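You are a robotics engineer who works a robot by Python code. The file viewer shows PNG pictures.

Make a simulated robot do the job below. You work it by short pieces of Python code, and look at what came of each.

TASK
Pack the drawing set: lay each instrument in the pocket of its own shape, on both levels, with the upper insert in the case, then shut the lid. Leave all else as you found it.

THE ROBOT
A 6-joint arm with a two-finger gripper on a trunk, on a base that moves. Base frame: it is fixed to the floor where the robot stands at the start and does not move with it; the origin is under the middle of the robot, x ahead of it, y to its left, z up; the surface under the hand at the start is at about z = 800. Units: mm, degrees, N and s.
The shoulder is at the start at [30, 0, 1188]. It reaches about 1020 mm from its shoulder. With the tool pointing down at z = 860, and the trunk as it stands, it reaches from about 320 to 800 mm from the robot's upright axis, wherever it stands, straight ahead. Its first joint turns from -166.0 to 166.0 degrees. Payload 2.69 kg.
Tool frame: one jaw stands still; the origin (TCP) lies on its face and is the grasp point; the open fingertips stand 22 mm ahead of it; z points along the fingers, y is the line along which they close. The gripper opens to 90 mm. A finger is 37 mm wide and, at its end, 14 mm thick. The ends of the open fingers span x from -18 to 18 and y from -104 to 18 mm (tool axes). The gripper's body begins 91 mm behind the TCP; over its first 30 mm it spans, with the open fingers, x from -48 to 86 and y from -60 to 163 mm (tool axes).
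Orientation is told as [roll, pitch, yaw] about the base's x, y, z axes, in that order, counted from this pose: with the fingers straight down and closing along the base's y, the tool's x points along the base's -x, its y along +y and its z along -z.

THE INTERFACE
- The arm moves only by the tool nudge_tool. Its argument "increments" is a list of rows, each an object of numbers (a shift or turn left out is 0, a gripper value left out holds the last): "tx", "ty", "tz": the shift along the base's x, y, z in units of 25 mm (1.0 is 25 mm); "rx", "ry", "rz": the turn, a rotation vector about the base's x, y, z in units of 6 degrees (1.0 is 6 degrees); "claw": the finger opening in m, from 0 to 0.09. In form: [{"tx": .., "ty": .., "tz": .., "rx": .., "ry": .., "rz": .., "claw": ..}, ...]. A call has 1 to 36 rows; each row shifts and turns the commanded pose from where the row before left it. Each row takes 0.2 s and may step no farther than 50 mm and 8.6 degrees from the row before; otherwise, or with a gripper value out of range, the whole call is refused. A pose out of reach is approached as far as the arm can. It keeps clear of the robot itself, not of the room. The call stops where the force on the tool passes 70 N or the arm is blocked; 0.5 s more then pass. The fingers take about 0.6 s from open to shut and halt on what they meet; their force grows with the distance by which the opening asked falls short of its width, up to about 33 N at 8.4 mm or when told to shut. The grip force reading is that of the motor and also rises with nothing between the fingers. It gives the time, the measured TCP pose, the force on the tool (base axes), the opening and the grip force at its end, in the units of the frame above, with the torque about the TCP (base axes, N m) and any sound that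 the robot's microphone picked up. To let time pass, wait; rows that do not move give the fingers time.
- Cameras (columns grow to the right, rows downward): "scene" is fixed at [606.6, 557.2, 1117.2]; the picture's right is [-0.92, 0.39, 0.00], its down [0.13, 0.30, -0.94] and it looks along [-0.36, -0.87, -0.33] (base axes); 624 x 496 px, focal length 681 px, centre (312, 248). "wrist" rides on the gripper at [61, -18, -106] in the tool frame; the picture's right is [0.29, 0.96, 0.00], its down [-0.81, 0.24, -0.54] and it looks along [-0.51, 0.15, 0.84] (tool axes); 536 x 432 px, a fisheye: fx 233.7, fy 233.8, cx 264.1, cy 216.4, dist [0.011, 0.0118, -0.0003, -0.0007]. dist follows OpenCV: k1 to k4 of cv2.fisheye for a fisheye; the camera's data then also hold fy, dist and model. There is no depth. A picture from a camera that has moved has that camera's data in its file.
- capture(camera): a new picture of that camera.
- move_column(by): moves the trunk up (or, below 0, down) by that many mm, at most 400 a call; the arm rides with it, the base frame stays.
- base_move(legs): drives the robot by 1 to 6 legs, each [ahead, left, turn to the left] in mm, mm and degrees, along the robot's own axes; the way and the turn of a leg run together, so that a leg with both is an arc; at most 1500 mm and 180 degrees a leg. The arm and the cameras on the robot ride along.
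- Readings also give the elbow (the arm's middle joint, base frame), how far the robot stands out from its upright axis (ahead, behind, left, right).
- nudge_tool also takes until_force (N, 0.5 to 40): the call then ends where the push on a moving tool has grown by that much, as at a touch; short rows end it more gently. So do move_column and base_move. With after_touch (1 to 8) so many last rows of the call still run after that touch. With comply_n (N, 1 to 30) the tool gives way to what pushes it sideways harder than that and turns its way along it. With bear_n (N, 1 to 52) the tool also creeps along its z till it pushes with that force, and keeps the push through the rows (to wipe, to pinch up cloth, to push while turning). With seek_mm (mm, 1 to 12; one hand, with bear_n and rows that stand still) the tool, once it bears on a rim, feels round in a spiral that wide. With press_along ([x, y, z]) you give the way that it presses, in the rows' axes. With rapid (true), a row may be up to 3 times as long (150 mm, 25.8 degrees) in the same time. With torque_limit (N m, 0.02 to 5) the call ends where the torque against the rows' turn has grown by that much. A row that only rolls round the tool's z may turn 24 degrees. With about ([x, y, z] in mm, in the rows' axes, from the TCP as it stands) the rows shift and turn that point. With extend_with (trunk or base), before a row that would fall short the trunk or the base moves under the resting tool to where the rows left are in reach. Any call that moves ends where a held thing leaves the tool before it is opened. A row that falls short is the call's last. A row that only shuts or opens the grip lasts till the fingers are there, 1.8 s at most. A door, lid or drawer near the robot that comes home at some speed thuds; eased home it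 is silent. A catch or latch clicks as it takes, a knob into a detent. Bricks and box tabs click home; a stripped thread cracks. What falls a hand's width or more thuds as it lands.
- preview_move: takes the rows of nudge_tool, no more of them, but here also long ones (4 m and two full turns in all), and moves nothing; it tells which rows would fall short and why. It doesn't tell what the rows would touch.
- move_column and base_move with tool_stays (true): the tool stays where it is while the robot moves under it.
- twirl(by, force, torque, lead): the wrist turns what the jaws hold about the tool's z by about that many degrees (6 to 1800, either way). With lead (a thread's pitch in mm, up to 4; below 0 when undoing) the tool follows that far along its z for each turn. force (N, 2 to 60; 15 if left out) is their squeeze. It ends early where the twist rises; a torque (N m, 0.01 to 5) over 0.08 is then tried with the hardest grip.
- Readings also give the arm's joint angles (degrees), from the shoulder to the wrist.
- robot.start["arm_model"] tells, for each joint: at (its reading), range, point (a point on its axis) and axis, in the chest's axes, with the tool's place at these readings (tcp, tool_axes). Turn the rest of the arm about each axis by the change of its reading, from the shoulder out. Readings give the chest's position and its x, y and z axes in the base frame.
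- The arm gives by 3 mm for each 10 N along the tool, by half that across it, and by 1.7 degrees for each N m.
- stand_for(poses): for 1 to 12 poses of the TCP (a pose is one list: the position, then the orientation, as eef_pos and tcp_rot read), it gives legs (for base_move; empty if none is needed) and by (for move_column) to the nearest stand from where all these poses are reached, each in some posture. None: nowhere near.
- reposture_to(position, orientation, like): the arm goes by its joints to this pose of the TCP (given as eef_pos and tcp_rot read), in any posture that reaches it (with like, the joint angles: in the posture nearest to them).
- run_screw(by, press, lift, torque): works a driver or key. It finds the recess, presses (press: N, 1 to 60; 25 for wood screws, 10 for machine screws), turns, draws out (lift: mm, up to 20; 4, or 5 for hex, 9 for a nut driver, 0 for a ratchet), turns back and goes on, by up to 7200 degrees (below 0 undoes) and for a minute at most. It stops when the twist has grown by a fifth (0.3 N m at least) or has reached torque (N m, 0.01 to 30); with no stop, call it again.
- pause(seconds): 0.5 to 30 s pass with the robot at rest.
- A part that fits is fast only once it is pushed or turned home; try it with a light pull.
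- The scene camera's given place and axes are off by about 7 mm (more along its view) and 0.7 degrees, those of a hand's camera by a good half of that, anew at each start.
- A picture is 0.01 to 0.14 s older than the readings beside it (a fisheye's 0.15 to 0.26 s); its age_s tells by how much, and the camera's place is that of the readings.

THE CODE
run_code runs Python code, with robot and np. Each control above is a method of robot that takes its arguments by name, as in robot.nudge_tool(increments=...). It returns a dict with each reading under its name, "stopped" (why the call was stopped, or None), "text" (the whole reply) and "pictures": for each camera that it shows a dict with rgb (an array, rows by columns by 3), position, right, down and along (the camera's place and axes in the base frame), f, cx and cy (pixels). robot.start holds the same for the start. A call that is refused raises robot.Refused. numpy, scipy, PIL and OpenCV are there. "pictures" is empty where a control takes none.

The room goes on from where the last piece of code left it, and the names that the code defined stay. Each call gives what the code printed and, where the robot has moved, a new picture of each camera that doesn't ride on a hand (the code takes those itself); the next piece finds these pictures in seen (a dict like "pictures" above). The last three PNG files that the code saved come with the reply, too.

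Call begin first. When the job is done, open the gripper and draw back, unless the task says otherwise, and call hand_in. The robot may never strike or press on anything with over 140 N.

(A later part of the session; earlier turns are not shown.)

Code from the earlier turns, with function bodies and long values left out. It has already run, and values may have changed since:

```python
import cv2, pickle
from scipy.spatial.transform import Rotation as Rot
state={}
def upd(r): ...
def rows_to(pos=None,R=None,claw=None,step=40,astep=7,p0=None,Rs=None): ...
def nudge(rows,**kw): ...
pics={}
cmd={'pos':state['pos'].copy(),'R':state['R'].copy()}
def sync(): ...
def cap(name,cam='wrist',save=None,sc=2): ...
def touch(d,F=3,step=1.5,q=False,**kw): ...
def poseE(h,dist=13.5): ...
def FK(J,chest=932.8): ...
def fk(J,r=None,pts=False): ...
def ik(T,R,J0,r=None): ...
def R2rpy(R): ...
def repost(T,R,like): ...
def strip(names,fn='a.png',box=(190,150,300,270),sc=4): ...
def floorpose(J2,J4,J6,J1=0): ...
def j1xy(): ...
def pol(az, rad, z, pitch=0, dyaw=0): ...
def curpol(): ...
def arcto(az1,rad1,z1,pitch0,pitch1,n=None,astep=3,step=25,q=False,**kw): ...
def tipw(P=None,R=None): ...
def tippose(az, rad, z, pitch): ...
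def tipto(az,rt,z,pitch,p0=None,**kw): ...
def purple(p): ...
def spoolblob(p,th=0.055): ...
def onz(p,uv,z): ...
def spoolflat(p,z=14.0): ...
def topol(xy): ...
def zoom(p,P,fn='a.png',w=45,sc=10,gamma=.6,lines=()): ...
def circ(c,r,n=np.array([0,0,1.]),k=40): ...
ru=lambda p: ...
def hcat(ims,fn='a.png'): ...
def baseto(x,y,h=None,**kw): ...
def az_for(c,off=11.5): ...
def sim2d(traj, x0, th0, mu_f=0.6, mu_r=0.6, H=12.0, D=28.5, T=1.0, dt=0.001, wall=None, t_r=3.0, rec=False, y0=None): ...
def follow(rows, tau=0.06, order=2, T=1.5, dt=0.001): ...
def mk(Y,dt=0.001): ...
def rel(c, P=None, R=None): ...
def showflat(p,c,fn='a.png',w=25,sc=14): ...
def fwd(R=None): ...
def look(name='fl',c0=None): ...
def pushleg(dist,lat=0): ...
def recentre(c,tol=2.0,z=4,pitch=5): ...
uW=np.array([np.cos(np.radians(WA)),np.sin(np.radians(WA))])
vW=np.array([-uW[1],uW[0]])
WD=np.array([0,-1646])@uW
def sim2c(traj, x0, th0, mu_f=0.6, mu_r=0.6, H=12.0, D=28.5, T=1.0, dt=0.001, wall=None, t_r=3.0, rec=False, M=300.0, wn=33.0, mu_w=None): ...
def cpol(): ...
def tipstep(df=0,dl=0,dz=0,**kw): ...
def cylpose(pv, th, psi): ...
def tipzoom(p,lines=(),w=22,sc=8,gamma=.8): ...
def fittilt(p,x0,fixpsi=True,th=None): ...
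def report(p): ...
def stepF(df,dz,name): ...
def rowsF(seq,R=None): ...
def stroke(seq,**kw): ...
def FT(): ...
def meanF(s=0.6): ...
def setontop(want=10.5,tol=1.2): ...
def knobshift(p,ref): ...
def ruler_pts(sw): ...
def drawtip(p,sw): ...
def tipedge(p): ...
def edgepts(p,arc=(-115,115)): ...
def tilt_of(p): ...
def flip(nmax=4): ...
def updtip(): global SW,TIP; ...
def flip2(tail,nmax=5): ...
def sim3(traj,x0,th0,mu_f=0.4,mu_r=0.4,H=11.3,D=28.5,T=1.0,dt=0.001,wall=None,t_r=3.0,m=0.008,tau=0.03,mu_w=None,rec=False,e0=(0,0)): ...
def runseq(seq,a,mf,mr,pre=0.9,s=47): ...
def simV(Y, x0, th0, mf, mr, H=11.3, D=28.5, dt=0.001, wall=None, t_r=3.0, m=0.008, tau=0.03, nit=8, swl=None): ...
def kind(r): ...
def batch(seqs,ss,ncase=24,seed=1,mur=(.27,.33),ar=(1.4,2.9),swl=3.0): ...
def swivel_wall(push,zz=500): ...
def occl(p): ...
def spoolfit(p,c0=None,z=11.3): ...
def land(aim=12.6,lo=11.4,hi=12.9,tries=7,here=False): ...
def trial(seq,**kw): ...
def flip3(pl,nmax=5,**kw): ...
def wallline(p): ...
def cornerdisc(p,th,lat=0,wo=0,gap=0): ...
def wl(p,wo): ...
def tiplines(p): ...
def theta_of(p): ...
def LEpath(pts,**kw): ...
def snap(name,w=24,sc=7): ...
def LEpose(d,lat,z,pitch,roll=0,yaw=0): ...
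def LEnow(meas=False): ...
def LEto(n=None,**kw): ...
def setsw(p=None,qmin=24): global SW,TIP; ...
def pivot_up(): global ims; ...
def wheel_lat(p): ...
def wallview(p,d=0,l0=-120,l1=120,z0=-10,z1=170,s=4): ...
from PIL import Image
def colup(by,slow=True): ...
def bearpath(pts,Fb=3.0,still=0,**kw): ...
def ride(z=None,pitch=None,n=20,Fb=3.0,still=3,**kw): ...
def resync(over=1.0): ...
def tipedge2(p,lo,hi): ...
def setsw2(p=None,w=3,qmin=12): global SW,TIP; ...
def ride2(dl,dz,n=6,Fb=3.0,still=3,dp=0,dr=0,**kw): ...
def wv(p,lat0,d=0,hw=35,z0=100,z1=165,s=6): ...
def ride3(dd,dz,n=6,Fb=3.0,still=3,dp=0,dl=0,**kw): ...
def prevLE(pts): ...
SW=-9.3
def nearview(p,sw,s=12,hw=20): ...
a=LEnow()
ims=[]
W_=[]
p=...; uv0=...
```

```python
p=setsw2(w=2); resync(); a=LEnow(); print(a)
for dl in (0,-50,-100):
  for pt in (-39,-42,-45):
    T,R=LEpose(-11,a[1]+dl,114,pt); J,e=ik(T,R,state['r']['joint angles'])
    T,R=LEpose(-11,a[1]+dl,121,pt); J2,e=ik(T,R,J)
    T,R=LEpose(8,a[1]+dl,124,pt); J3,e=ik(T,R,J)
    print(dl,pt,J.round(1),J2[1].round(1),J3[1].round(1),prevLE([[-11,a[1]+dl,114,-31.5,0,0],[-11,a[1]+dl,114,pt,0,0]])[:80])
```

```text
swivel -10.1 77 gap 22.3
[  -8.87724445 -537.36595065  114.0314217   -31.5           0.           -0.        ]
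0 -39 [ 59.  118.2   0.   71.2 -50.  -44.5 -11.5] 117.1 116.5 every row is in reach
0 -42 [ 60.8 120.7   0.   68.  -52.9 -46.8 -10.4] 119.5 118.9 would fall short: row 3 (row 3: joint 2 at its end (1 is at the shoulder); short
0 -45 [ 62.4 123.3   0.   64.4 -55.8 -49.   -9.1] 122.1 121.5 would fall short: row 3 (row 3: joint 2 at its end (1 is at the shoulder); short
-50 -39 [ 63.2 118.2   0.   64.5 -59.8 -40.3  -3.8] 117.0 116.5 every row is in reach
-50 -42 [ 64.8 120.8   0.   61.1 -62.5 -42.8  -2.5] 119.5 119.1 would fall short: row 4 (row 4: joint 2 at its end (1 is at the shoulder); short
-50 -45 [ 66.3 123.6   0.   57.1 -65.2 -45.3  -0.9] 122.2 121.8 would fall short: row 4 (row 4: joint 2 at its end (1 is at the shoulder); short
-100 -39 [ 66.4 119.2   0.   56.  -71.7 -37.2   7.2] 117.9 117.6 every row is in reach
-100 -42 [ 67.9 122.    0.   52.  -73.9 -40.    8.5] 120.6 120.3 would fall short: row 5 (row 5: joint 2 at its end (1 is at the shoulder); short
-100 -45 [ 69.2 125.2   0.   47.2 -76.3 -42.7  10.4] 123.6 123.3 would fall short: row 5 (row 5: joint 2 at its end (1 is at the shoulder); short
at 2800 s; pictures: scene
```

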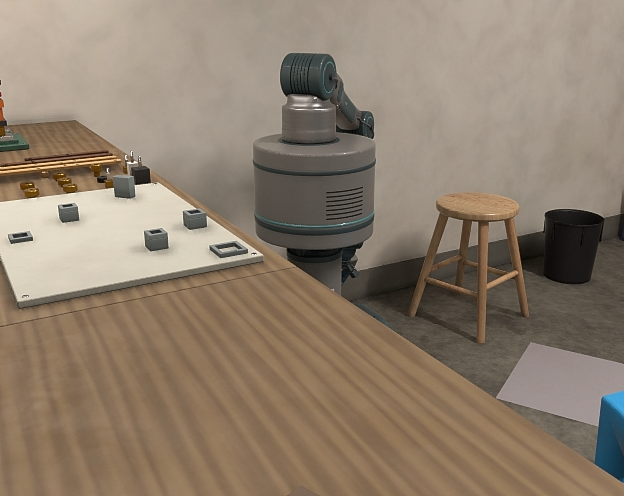

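```python
ims=[]; W_=[]
def stage(name,z,pt,n,Fb,still=3):
    r=ride(z,pt,n=n,Fb=Fb,still=still); p,F=snap(name,w=28,sc=5); o=[l_ for l_ in r['text'].split('\n') if 'out of reach' in l_]; print('   J2',r['joint angles'][1],o)
    W_.append(wv(p,LEnow(True)[1],z0=100,z1=165,s=4)); return p,F,o
p,F,o=stage('o0',115,-38,20,3.6)
if F[0]<-1.5 and not o:
    p,F,o=stage('o1',121,-39.5,10,4.0)
    for k,z in enumerate([123,124.5,126,127.5]):
        if F[0]>-1.5 or o or LEnow(True)[0]>-6.5: break
        p,F,o=stage('o%d'%(k+2),z,LEnow()[3]-0.25,3,4.0,still=6)
hcat(ims); hcat(W_,'b.png')
```

```text
o0 F [-2.96 -0.12  0.63] T 0.05 LE [  -8.9 -537.4  115.   -38.     0.    -0. ] [ -11.9 -535.9  114.3]
   J2 116.8 []
o1 F [-4.12 -0.11 -0.22] T 0.15 LE [  -8.9 -537.4  121.   -39.5    0.    -0. ] [ -12.4 -535.2  120.7]
   J2 117.0 []
o2 F [-3.89  0.42  0.42] T 0.05 LE [  -8.9 -537.4  123.   -39.7    0.    -0. ] [ -10.6 -536.4  121.9]
   J2 116.8 []
o3 F [-3.59  0.5   0.36] T 0.06 LE [  -8.9 -537.4  124.5  -40.     0.    -0. ] [ -11.7 -536.1  125.4]
   J2 116.7 []
o4 F [-2.59  0.34  0.33] T 0.05 LE [  -8.9 -537.4  126.   -40.2    0.    -0. ] [ -10.5 -537.1  126.2]
   J2 116.7 []
o5 F [-3.97 -0.24 -0.04] T 0.08 LE [  -8.9 -537.4  127.5  -40.5    0.    -0. ] [ -10.6 -537.   127.1]
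   J2 116.6 []
at 2818 s; pictures: scene, a.png, b.png
```

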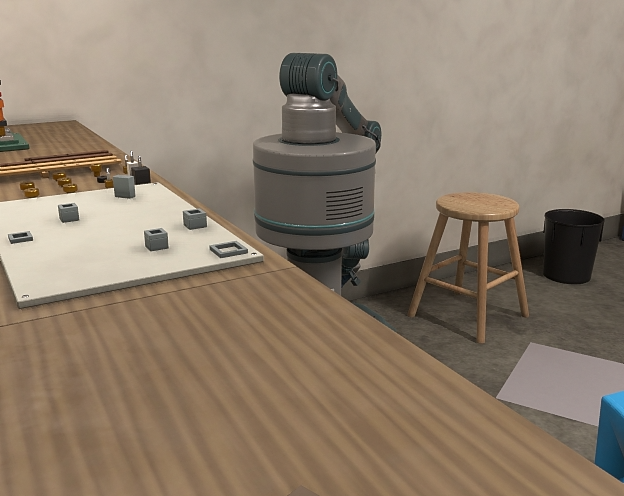

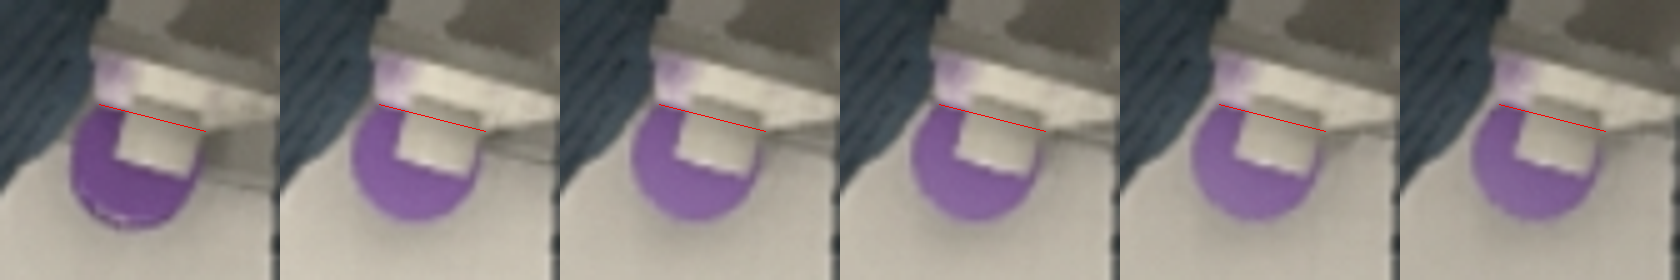

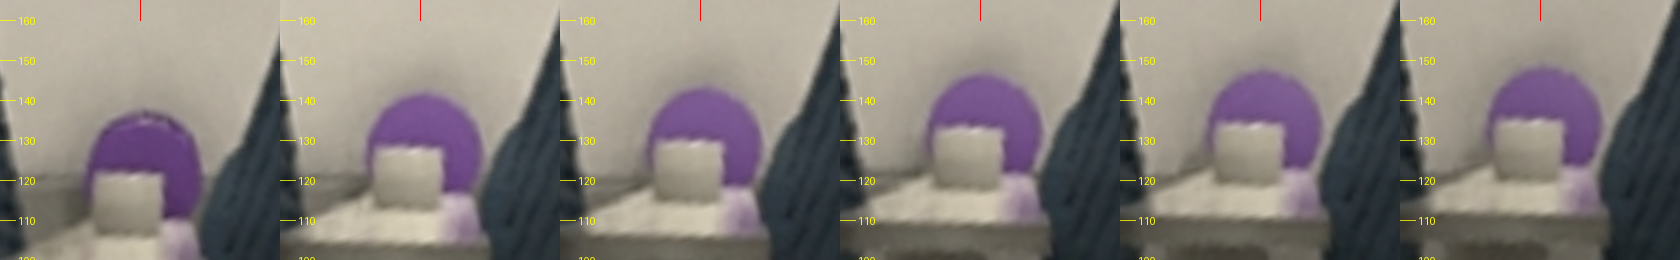

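```python
ims=[]; W_=[]
for k,z in enumerate([128.5,129.5,130.5,131.5]):
    p,F,o=stage('q%d'%k,z,LEnow()[3]-0.15,2,4.0,still=8)
    m=spoolblob(p); v_,u_=np.nonzero(m); print('blob',m.sum(),u_.mean().round(1),v_.mean().round(1),v_.max())
    if F[0]>-1.5 or o or LEnow(True)[0]>-7.5: break
hcat(ims); hcat(W_,'b.png')
```

```text
q0 F [ 0.15 -0.42  0.06] T -0.02 LE [  -8.9 -537.4  128.5  -40.6    0.    -0. ] [  -8.3 -536.8  126.4]
   J2 116.7 []
blob 39 226.7 216.9 221
at 2821 s; pictures: scene, a.png, b.png
```

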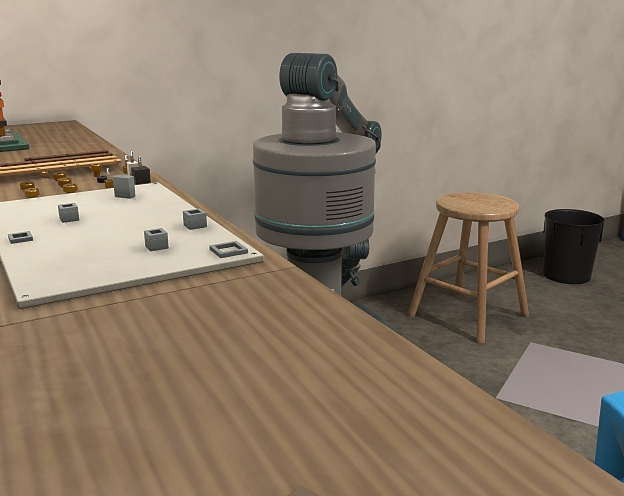

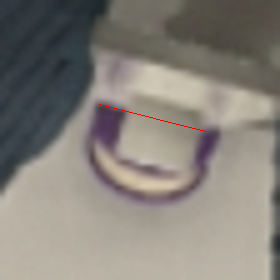

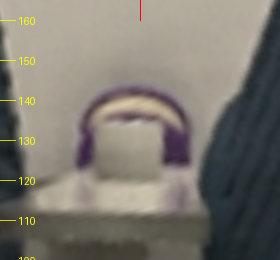

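```python
cmd['pos']=state['pos'].copy(); print(LEnow(),LEnow(True))
ims=[]; W_=[]
def free(name,dd=0,dz=0,dp=0,dl=0,n=6,w=28,sc=6):
    a=LEnow(); r=LEto(d=a[0]+dd,z=a[2]+dz,pitch=a[3]+dp,lat=a[1]+dl,n=n)
    p,F=snap(name,w=w,sc=sc); print('   J2',r['joint angles'][1],[l_ for l_ in r['text'].split('\n') if 'sound' in l_ or 'heard' in l_]); W_.append(nearview(p,SW,s=9)); return p,F
p,F=free('r0',1.2,-1.0,5,n=12)
p,F=free('r1',1.0,-1.5,5,n=12)
hcat(ims); hcat(W_,'b.png')
```

```text
[  -8.06017643 -536.61896405  127.4172552   -40.65          0.           -0.        ] [  -8.3173029  -536.80226241  126.44709665  -40.20004302   -0.07637959   -0.06454581]
r0 F [ 0.15 -0.08 -0.34] T -0.01 LE [  -6.9 -536.6  126.4  -35.6    0.    -0. ] [  -6.9 -537.   127. ]
   J2 113.2 []
r1 F [-0.1   0.07  0.28] T -0.01 LE [  -5.9 -536.6  124.9  -30.6    0.    -0. ] [  -7.2 -537.5  127.2]
   J2 110.0 []
at 2828 s; pictures: scene, a.png, b.png
```

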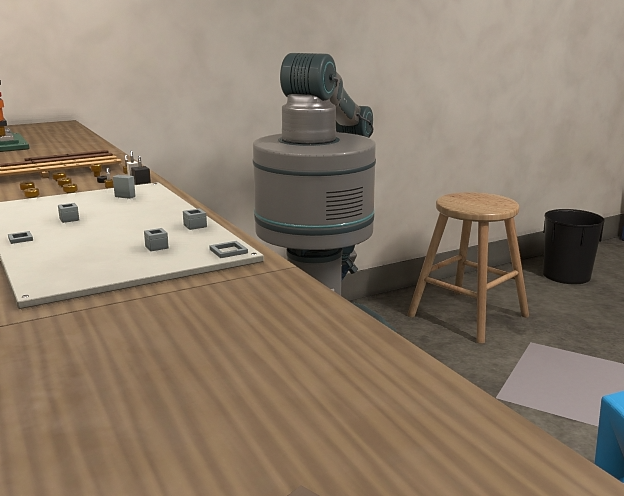

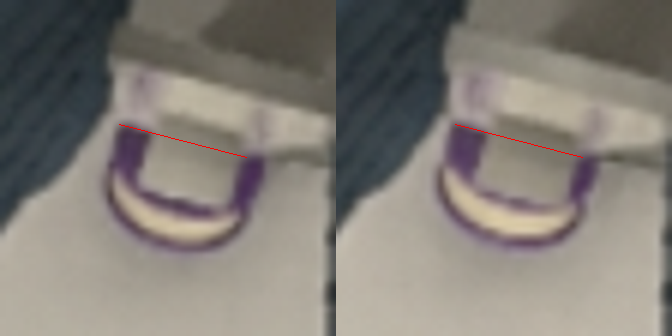

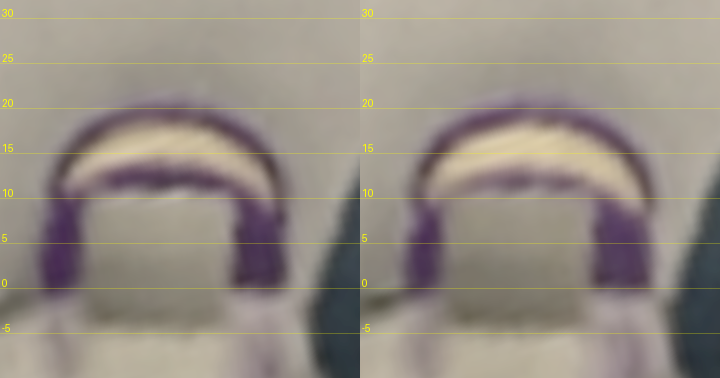

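```python
ims=[]; W_=[]
for k in range(3):
    p,F=free('s%d'%k,1.0,-2.3,0,n=8)
    if F[0]<-1.2: break
hcat(ims); hcat(W_,'b.png')
```

```text
s0 F [-0.39 -0.07  0.42] T 0.05 LE [  -4.9 -536.6  122.6  -30.6    0.    -0. ] [  -4.5 -537.9  124.3]
   J2 110.4 []
s1 F [-0.31 -0.14  0.07] T 0.01 LE [  -3.9 -536.6  120.3  -30.6    0.    -0. ] [  -6.5 -538.8  122.4]
   J2 110.7 []
s2 F [-0.19  0.14 -0.43] T 0.03 LE [  -2.9 -536.6  118.   -30.6    0.    -0. ] [  -4.7 -536.2  119. ]
   J2 111.1 []
at 2836 s; pictures: scene, a.png, b.png
```

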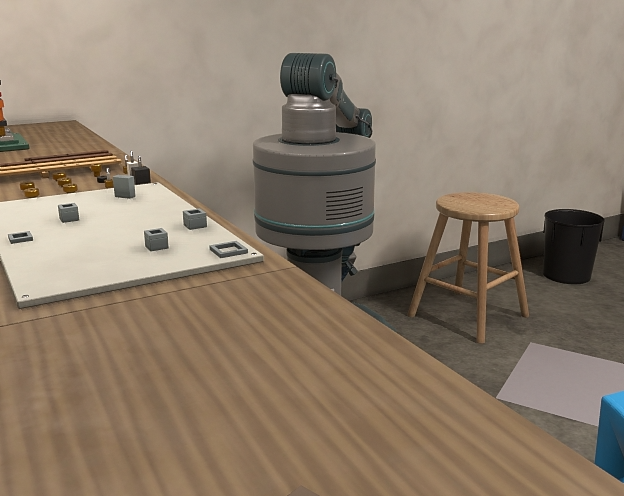

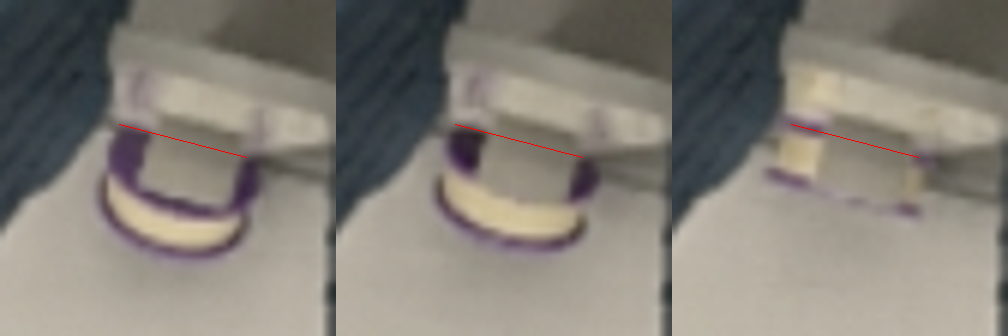

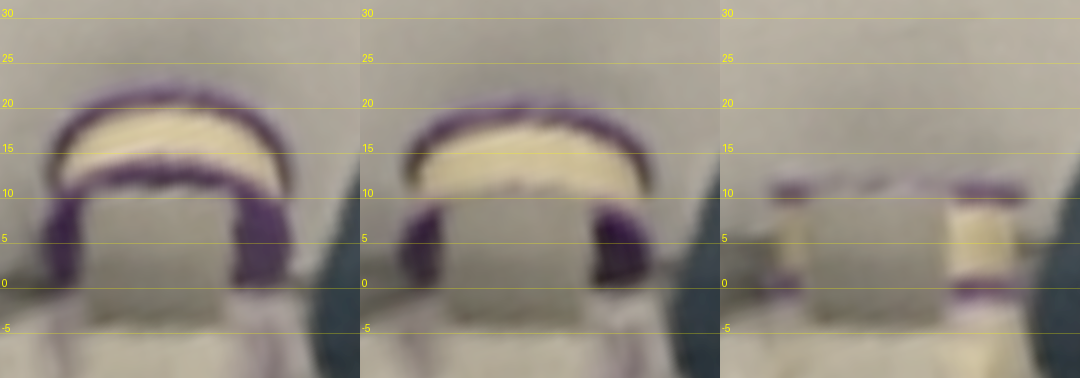

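```python
ims=[]; W_=[]
r=touch(np.r_[uW*7,0],F=1.5,step=0.5,q=True); print(r['stopped']); p,F=snap('t0',w=28,sc=6); W_.append(nearview(p,SW,s=9))
D0=LEnow()[0]
p,F=free('t1',-1.2,0,0,n=2)
p,F=free('t2',0,9,0,n=14)
hcat(ims); hcat(W_,'b.png')
```

```text
stopped in row 12: the force on the tool changed by as much as was asked; the commanded pose now lies on the row's line, as far along as the tool got
t0 F [-0.97 -0.34 -0.28] T 0.07 LE [  -0.4 -536.6  118.   -30.6    0.    -0. ] [  -0.4 -536.8  118. ]
t1 F [ 0.1  -0.14 -0.31] T -0.04 LE [  -1.6 -536.6  118.   -30.6    0.    -0. ] [  -2.1 -537.6  119.2]
   J2 111.0 []
t2 F [-0.17 -0.13 -0.45] T 0.02 LE [  -1.6 -536.6  127.   -30.6    0.    -0. ] [  -3.2 -537.7  126.7]
   J2 109.8 []
at 2844 s; pictures: scene, a.png, b.png
```

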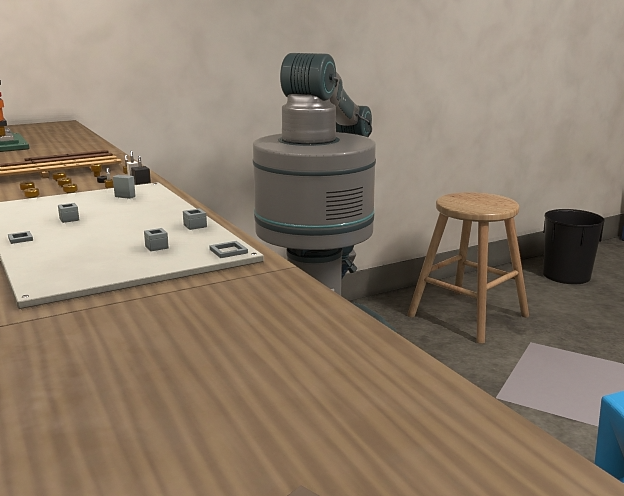

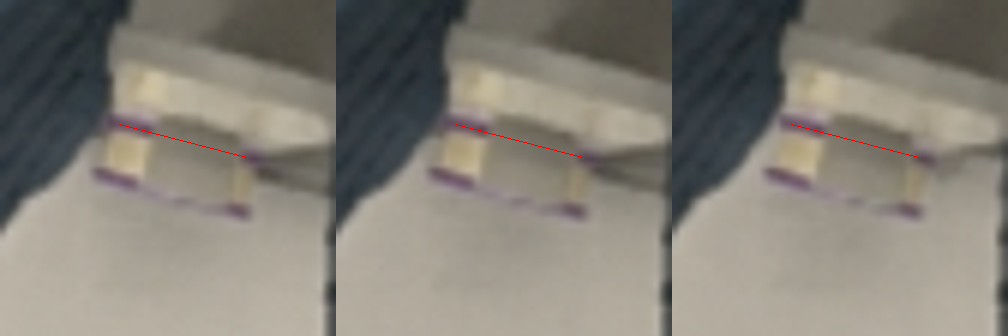

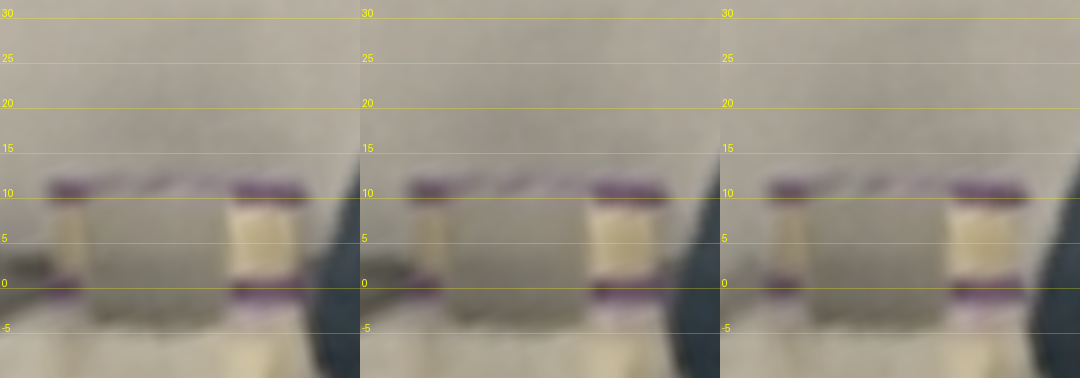

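```python
ims=[]; W_=[]
r=touch(np.r_[uW*16,0],F=1.5,step=0.7,q=True); print(r['stopped']); p,F=snap('t3',w=28,sc=6); W_.append(nearview(p,SW,s=9))
p,F=free('t4',-1.5,0,0,n=3)
a=LEnow()
print(prevLE([[a[0],a[1],150,-38,0,0],[a[0],a[1],180,-45,0,0],[a[0],a[1],220,-52,0,0],[a[0],a[1],250,-56,0,0]]))
for z,pt in ((150,-38),(180,-45),(220,-52),(250,-56)):
    T,R=LEpose(a[0],a[1],z,pt); J,e=ik(T,R,state['r']['joint angles']); print(z,pt,J.round(1))
hcat(ims); hcat(W_,'b.png')
```

```text
stopped in row 16: the force on the tool changed by as much as was asked; the commanded pose now lies on the row's line, as far along as the tool got
t3 F [-0.8   0.22 -0.17] T 0.04 LE [   6.4 -536.6  127.   -30.6    0.    -0. ] [   6.4 -538.2  126.9]
t4 F [ 0.21  0.02 -0.05] T 0.04 LE [   4.9 -536.6  127.   -30.6    0.    -0. ] [   6.7 -536.   128.2]
   J2 109.7 []
every row is in reach
150 -38 [ 56.  111.7   0.   79.7 -45.6 -45.3 -13.3]
180 -45 [ 59.8 112.6   0.   80.4 -50.  -52.6 -14.2]
220 -52 [ 63.2 112.5   0.   82.2 -54.2 -59.7 -15.2]
250 -56 [ 64.9 111.5   0.   84.4 -56.4 -63.9 -16. ]
at 2849 s; pictures: scene, a.png, b.png
```

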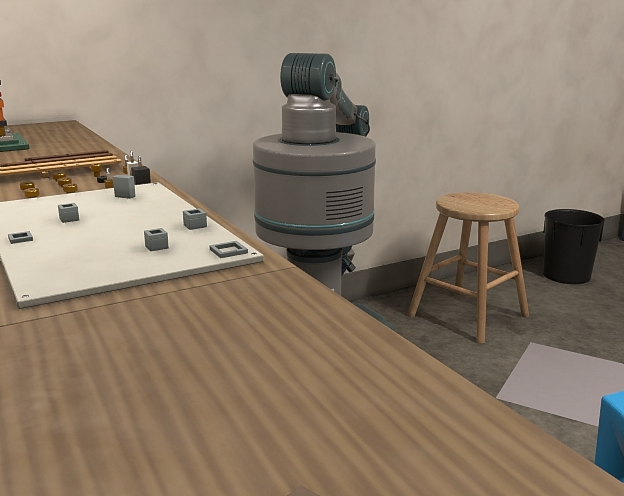

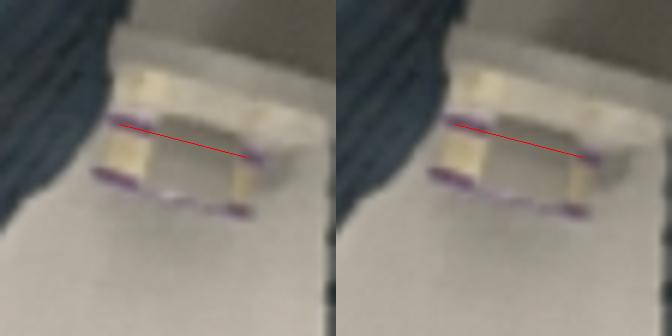

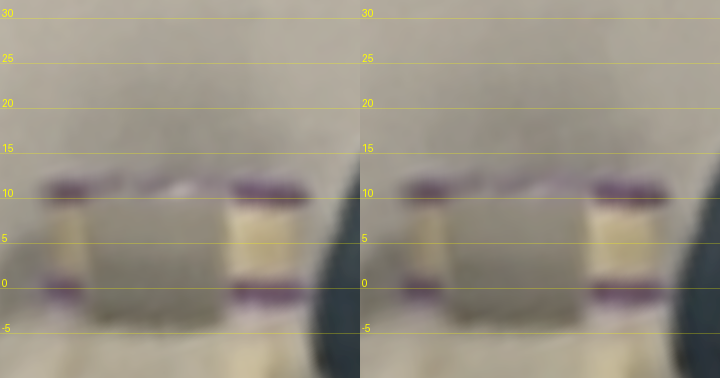

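```python
ims=[]; W_=[]
def LEsm(n=30,**kw):
    a=LEnow(); b=a.copy()
    for i,k in enumerate(['d','lat','z','pitch','roll','yaw']):
        if k in kw: b[i]=kw.pop(k)
    t=np.arange(1,n+1)/n; s=(1-np.cos(np.pi*t))/2
    return LEpath([a+(b-a)*q for q in s],**kw)
r=LEsm(30,d=4.5,z=175,pitch=-43); p,F=snap('t5',w=28,sc=6); W_.append(nearview(p,SW,s=9)); print(r['joint angles'])
r=LEsm(30,z=235,pitch=-54); p,F=snap('t6',w=28,sc=6); W_.append(nearview(p,SW,s=9)); print(r['joint angles'])
hcat(ims); hcat(W_,'b.png')
Image.fromarray(p['rgb']).resize((1072,864),Image.BICUBIC).save('c.png')
```

```text
t5 F [-0.2  -0.07 -0.37] T 0.02 LE [   4.5 -536.6  175.   -43.     0.    -0. ] [   3.6 -537.1  173.6]
[58.7, 111.3, 0.0, 81.9, -48.1, -50.8, -14.5]
t6 F [-0.13 -0.16  0.02] T 0.02 LE [   4.5 -536.6  235.   -54.     0.    -0. ] [   6.  -536.   234.9]
[63.9, 111.5, 0.0, 84.2, -54.6, -61.9, -16.0]
at 2863 s; pictures: scene, a.png, b.png, c.png
```

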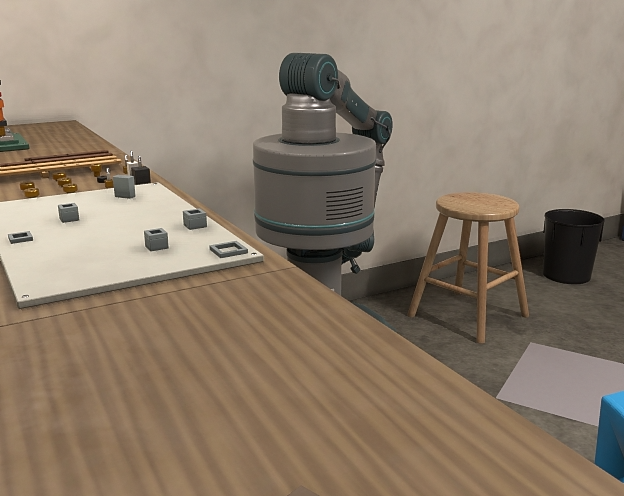

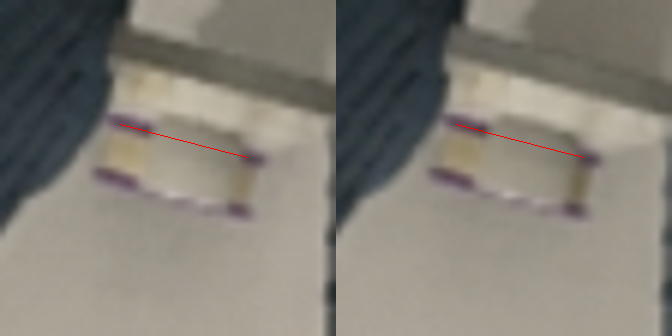

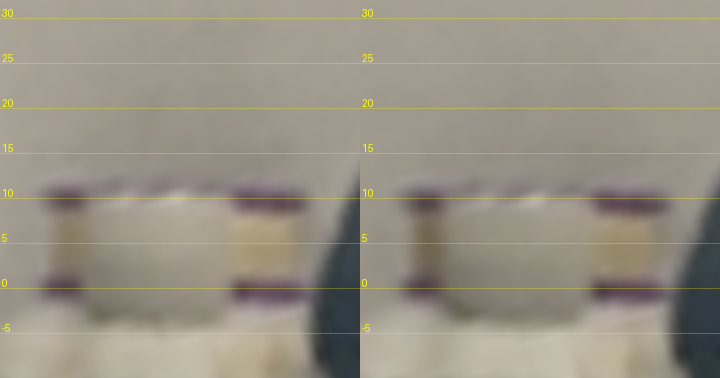

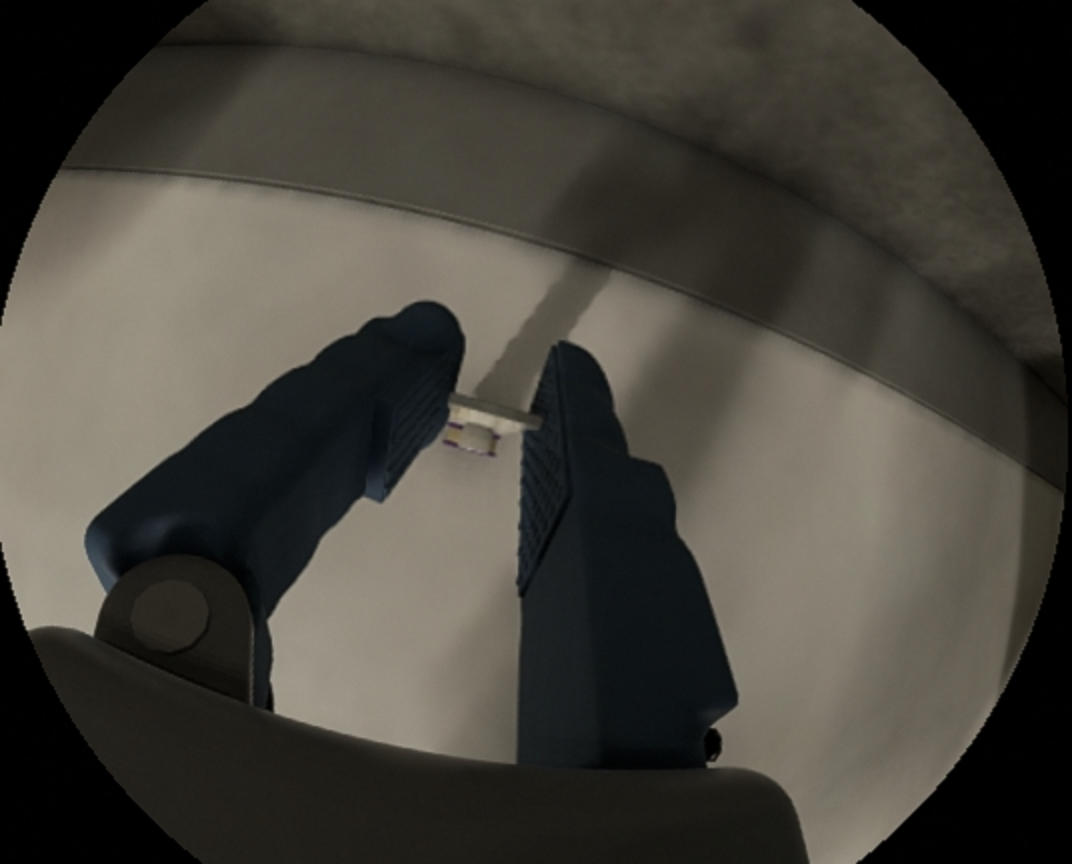

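```python
def spoolon(p):
    # left and right ends of the spool's flanges as seen on the blade (tool-fixed pixels)
    f=purple(p)[205:235,212:258]; m=f>0.05
    if m.sum()<8: return None
    v,u=np.nonzero(m); t=u*0.968+v*0.25
    return m.sum(),round(np.percentile(t,2),1),round(np.percentile(t,98),1),round(v.mean(),1)
def chk(name,sc=6):
    p=cap(name); print(name,spoolon(p),'t',state['r']['t'],'tcp',state['r']['eef_pos'],state['r']['tcp_rot'],'J',state['r']['joint angles'])
    ims.append(tipzoom(p,tiplines(p)[:1],w=24,sc=sc,gamma=.7)); return p
ims=[]
chk('c0')
r=LEsm(16,d=-8,z=255,pitch=-56); chk('c1')
r=upd(robot.base_move(legs=[[-60,0,0]],until_force=25)); sync(); print(r['robot x, y, heading'],r['stopped']); chk('c2')
hcat(ims)
```

```text
c0 (np.int64(10), np.float64(14.5), np.float64(18.7), np.float64(12.0)) t 2862.8 tcp [-344.1, -1562.3, 236.3] [0.1, -53.7, -83.6] J [63.9, 111.5, 0.0, 84.2, -54.6, -61.9, -16.0]
c1 (np.int64(10), np.float64(14.5), np.float64(18.7), np.float64(12.0)) t 2866.1 tcp [-345.1, -1550.4, 250.0] [-0.1, -55.8, -83.5] J [66.8, 110.7, 0.0, 86.7, -57.1, -64.3, -17.8]
[-124.9, -1116.1, -83.0] None
c2 (np.int64(10), np.float64(14.5), np.float64(19.2), np.float64(9.2)) t 2867.8 tcp [-353.0, -1489.8, 250.9] [-0.1, -55.8, -83.4] J [66.8, 110.7, 0.0, 86.6, -57.1, -64.3, -17.8]
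at 2868 s; pictures: scene, a.png
```

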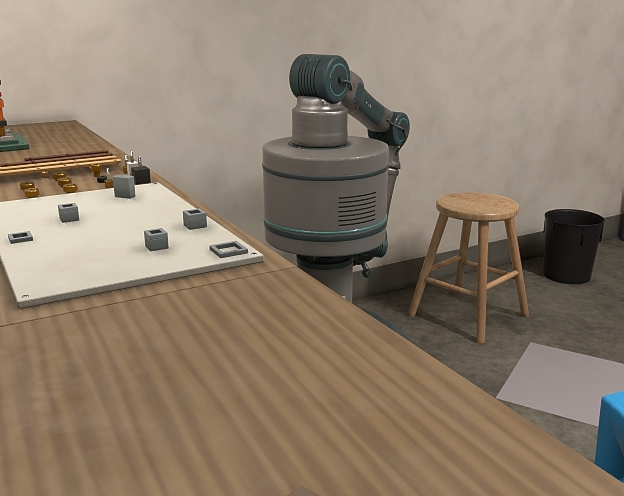

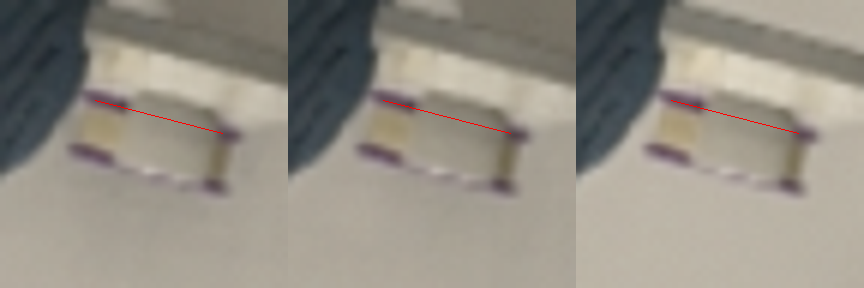

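```python
ims=[]
r=upd(robot.base_move(legs=[[-150,0,0]],until_force=25)); sync(); print(r['robot x, y, heading'],r['stopped']); chk('c3')
b=r['robot x, y, heading']; bd=np.array(b[:2])@uW-WD; bl=np.array(b[:2])@vW; a=LEnow(); print(bd,bl,a)
tgt=[bd+640,bl-9,320,-56,0,0]
print(prevLE([a+(np.array(tgt)-a)*k/6 for k in range(1,7)]))
T,R=LEpose(*tgt); print(ik(T,R,state['r']['joint angles']))
hcat(ims)
```

```text
[-145.7, -963.2, -82.7] None
c3 (np.int64(10), np.float64(14.4), np.float64(33.8), np.float64(10.5)) t 2871.3 tcp [-372.5, -1338.5, 251.5] [-0.1, -55.8, -83.5] J [66.8, 110.7, 0.0, 86.7, -57.1, -64.3, -17.8]
-695.1358459002511 -257.08221761183523 [-219.6778277  -538.25415017  254.82018187  -55.80004057   -0.05620832   -0.28270808]
every row is in reach
(array([ -0.25791504, 102.11132069,   0.        , 100.04157005,   0.53228889, -78.10225416,   0.19443928]), np.float64(3.52360449441126e-05))
at 2871 s; pictures: scene, a.png
```

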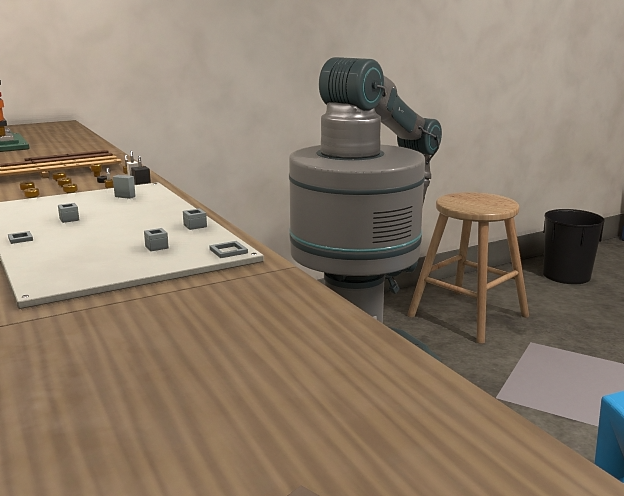

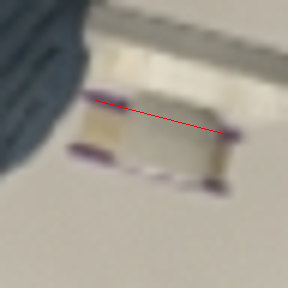

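```python
ims=[]
r=LEsm(36,d=tgt[0],lat=tgt[1],z=tgt[2],pitch=-56,roll=0,yaw=0); chk('c4'); print(r['elbow'],r['chest position'],r['stands out'])
hcat(ims)
```

```text
c4 None t 2878.8 tcp [-84.6, -1469.0, 315.3] [-0.6, -56.1, -82.8] J [0.0, 102.4, 0.0, 100.4, 0.4, -79.2, -0.2]
[-94.7, -1377.9, 811.0] [-145.2, -967.4, 934.0] [535.0, 270.0, 270.0, 270.0]
at 2879 s; pictures: scene, a.png
```

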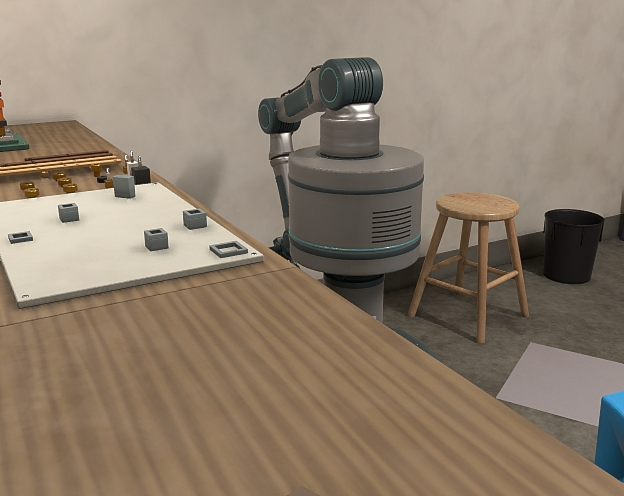

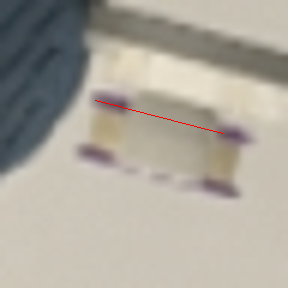

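```python
ref=pics['c4']
def shiftpx(p,q):
    a=purple(p)[200:240,210:262].astype(np.float32); b=purple(q)[200:240,210:262].astype(np.float32)
    a=np.clip(a-np.median(a),0,None); b=np.clip(b-np.median(b),0,None)
    best=(-1,0)
    for s in np.arange(-8,8.01,0.25):
        M=np.float32([[1,0,s*0.968],[0,1,s*0.25]]); w=cv2.warpAffine(b,M,(b.shape[1],b.shape[0]))
        c_=(a*w).sum()/np.sqrt((a*a).sum()*(w*w).sum()+1e-12)
        if c_>best[0]: best=(c_,s)
    return round(best[1],2),round(float(best[0]),2)
print(shiftpx(pics['c4'],pics['c0']),shiftpx(pics['c3'],pics['c0']),LEnow(True))
ims=[]
for k,(x,y) in enumerate([(-115,-750),(-100,-450)]):
    baseto(x,y,until_force=25); p=chk('d%d'%k); s=shiftpx(p,pics['c0']); print(s)
    if abs(s[0])>3 or state['r']['stopped']: break
hcat(ims)
```

```text
(np.float64(1.0), 0.93) (np.float64(0.0), 0.98) [ -56.44004995 -266.88357573  319.35584119  -56.10145437   -0.33464285    0.00198697]
base [-111.2, -751.9, -82.8] tcp [-53.3, -1257.9, 316.1] [-0.6, -56.2, -82.6] None
d0 None t 2883.6 tcp [-53.3, -1257.9, 316.1] [-0.6, -56.2, -82.6] J [0.0, 102.4, 0.0, 100.4, 0.4, -79.2, -0.2]
(np.float64(1.0), 0.94)
base [-101.4, -459.8, -83.3] tcp [-40.5, -966.1, 315.8] [-0.6, -56.2, -83.0] None
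d1 (np.int64(9), np.float64(16.3), np.float64(38.9), np.float64(11.3)) t 2889.8 tcp [-40.5, -966.1, 315.8] [-0.6, -56.2, -83.0] J [0.0, 102.4, 0.0, 100.4, 0.4, -79.2, -0.2]
(np.float64(0.75), 0.94)
at 2890 s; pictures: scene, a.png
```

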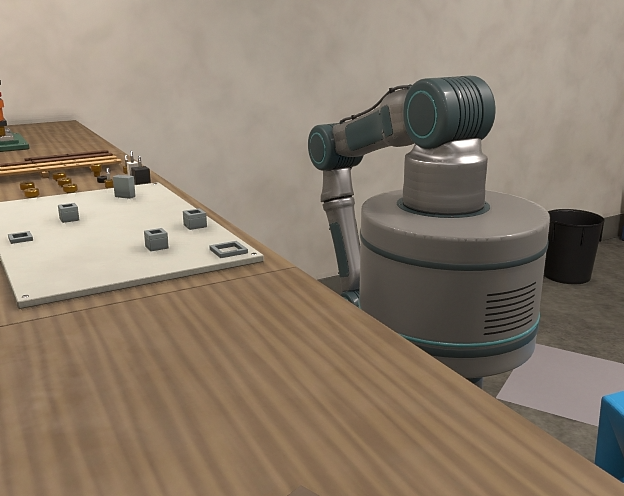

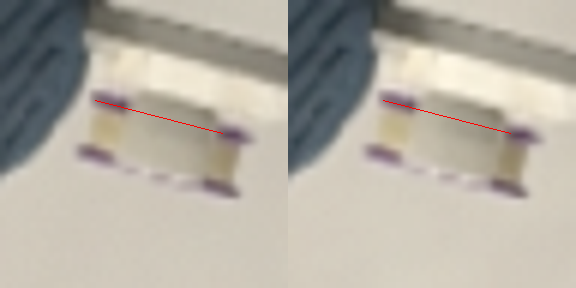

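```python
ims=[]
for k,(x,y) in enumerate([(-100,-170),(-115,70)]):
    baseto(x,y,until_force=25); p=chk('d%d'%k); s=shiftpx(p,pics['c0']); print(s)
    if abs(s[0])>3 or state['r']['stopped']: break
hcat(ims); print(state['r']['text'])
Image.fromarray(p['rgb']).resize((1072,864),Image.BICUBIC).save('c.png')
```

```text
base [-101.1, -173.4, -83.0] tcp [-40.4, -680.0, 314.7] [-0.6, -56.2, -82.9] None
d0 (np.int64(9), np.float64(15.7), np.float64(39.3), np.float64(11.3)) t 2896.2 tcp [-40.4, -680.0, 314.7] [-0.6, -56.2, -82.9] J [0.0, 102.4, 0.0, 100.4, 0.4, -79.2, -0.2]
(np.float64(1.0), 0.94)
base [-112.3, 67.6, -83.6] tcp [-56.1, -439.1, 315.2] [-0.6, -56.1, -83.1] None
d1 None t 2901.4 tcp [-56.1, -439.1, 315.2] [-0.6, -56.1, -83.1] J [0.0, 102.4, 0.0, 100.4, 0.4, -79.2, -0.2]
(np.float64(0.75), 0.96)
t: 2901.4
eef_pos: [-56.1, -439.1, 315.2]
tcp_rot: [-0.6, -56.1, -83.1]
ft_force: [-0.6, 0.9, 0.2]
torque: [-0.01, -0.04, 0.0]
finger_gap: 22.8
grasp_force: 31.0
joint angles: [0.0, 102.4, 0.0, 100.4, 0.4, -79.2, -0.2]
elbow: [-61.9, -350.3, 810.4]
trunk travel left (down, up): [-4.0, 536.0]
robot x, y, heading: [-112.3, 67.6, -83.6]
stands out: [535.0, 270.0, 270.0, 270.0]
chest position: [-111.7, 62.9, 933.7]
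chest axes: [[0.1138, -0.9935, -0.0029], [0.9935, 0.1138, 0.0], [0.0004, -0.0028, 1.0]]
stops so far: 1
at 2901 s; pictures: scene, a.png, c.png
```

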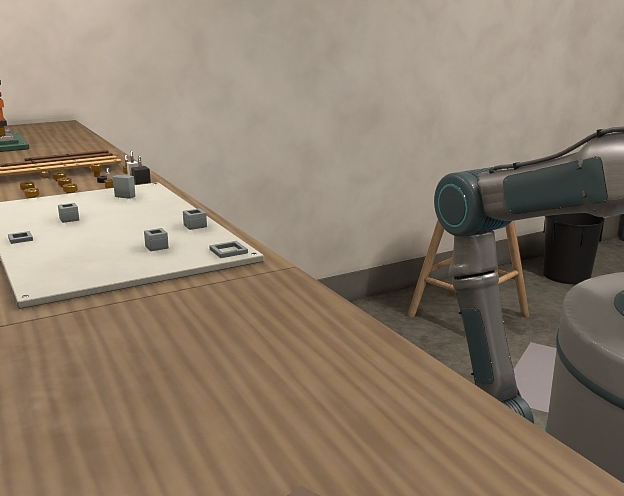

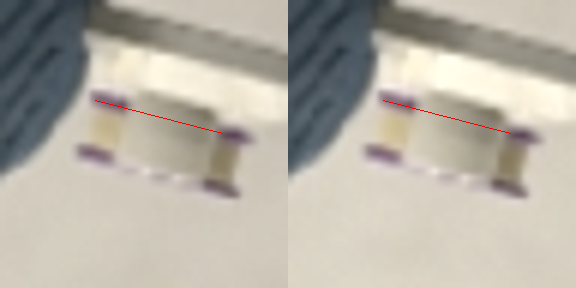

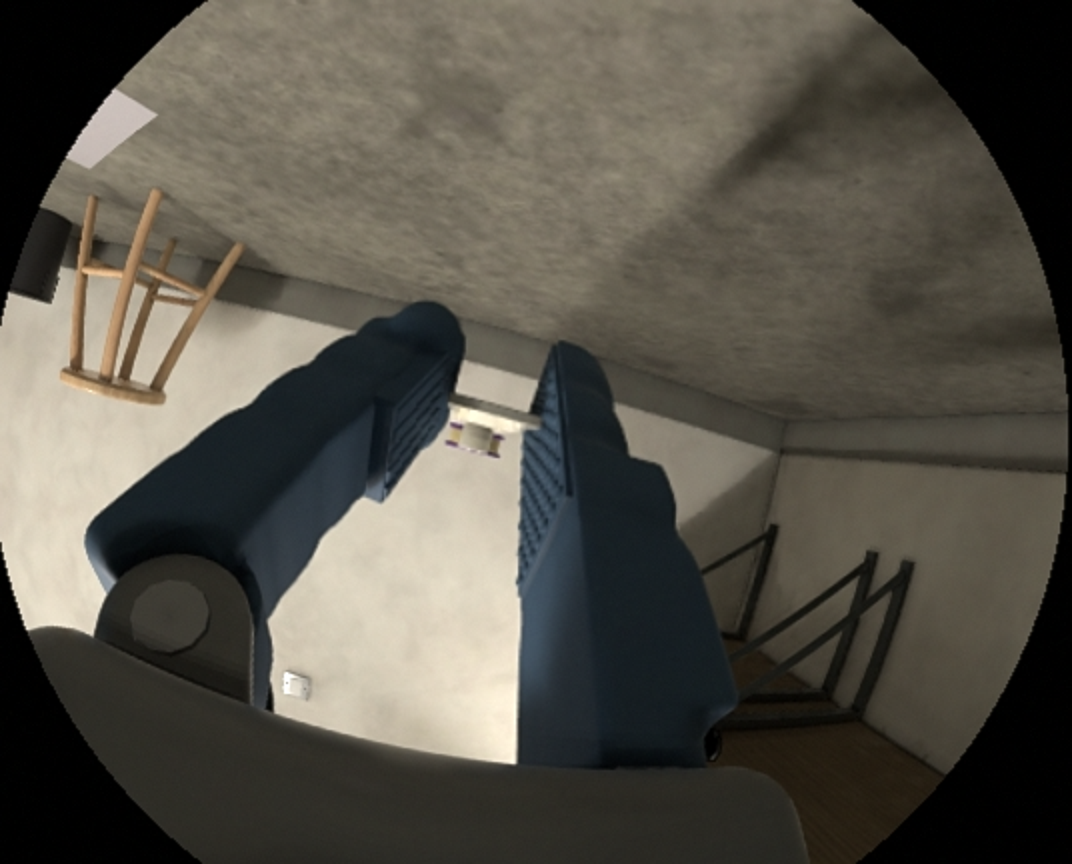

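```python
ims=[]
for k,by in enumerate([40,200,270]):
    r=upd(robot.move_column(by=by,until_force=25)); sync(); p=chk('e%d'%k); s=shiftpx(p,pics['c0']); print(s,r['stopped'],r['chest position'])
    if abs(s[0])>2.5 or s[1]<0.8 or r['stopped']: break
hcat(ims)
```

```text
e0 None t 2904.4 tcp [-54.9, -439.2, 354.5] [-0.6, -56.1, -83.1] J [0.0, 102.3, 0.0, 100.6, 0.4, -79.3, -0.2]
(np.float64(0.75), 0.95) None [-112.3, 62.0, 974.2]
e1 None t 2917.3 tcp [-55.7, -439.5, 555.2] [-0.6, -56.1, -83.1] J [0.0, 102.1, 0.0, 100.9, 0.4, -79.4, -0.2]
(np.float64(1.0), 0.93) None [-112.2, 62.4, 1172.0]
e2 None t 2934.7 tcp [-56.7, -439.4, 826.0] [-0.6, -56.1, -83.1] J [0.0, 102.5, 0.0, 100.5, 0.4, -79.3, -0.2]
(np.float64(1.0), 0.94) None [-111.3, 62.3, 1444.2]
at 2935 s; pictures: scene, a.png
```

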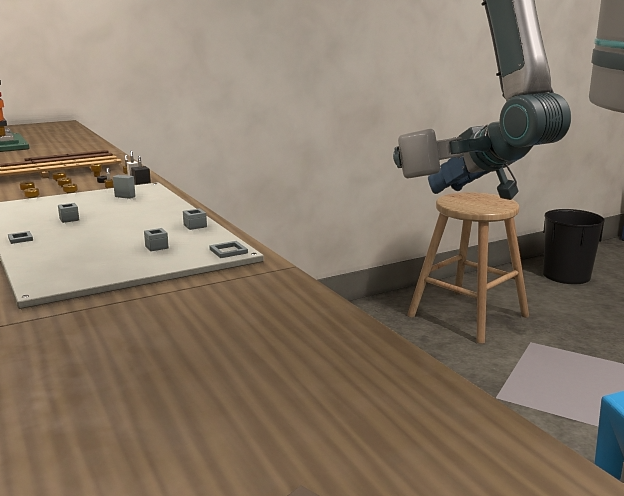

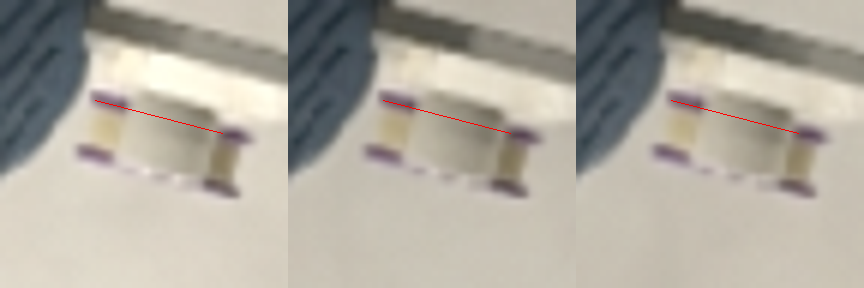

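```python
ims=[]
def slow(dP,n=36,R=None):
    t=np.arange(1,n+1)/n; s=(1-np.cos(np.pi*t))/2; P0=cmd['pos'].copy(); Rs=cmd['R'].copy()
    rows=[]; P=P0; Rr=Rs; rv=np.zeros(3) if R is None else Rot.from_matrix(R@Rs.T).as_rotvec()
    for q in s:
        T=P0+np.array(dP)*q; Rn=Rot.from_rotvec(rv*q).as_matrix()@Rs; rows+=rows_to(T,Rn,None,45,8,P,Rr); P,Rr=T,Rn
    r=nudge(rows)
    if r['stopped']: sync(); print('STOP',r['stopped'])
    else: cmd['pos'],cmd['R']=P,Rr
    return r
for k in range(2):
    r=slow([0,0,50],n=24); p=chk('f%d'%k); s=shiftpx(p,pics['c0']); print(s,r['chest position'])
    if abs(s[0])>2.5 or s[1]<0.8: break
if abs(s[0])<=2.5 and s[1]>=0.8:
    r=upd(robot.base_move(legs=[[0,0,8]],until_force=25)); sync(); p=chk('f2'); print(shiftpx(p,pics['c0']),r['robot x, y, heading'],r['stopped'])
hcat(ims)
```

```text
f0 None t 2940.1 tcp [-55.3, -440.9, 875.1] [-0.6, -56.1, -83.1] J [0.0, 95.7, 0.0, 109.1, 0.4, -81.1, -0.2]
(np.float64(1.0), 0.94) [-111.3, 62.2, 1444.2]
f1 None t 2945.7 tcp [-56.3, -439.0, 924.5] [-0.6, -56.1, -83.1] J [0.2, 89.0, 0.0, 117.2, 0.3, -82.6, -0.3]
(np.float64(1.0), 0.94) [-111.3, 62.1, 1444.2]
f2 None t 2947.3 tcp [12.9, -427.1, 925.6] [-0.6, -56.2, -75.4] J [0.1, 89.0, 0.0, 117.2, 0.3, -82.6, -0.2]
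(np.float64(1.0), 0.93) [-112.5, 63.1, -75.8] None
at 2947 s; pictures: scene, a.png
```

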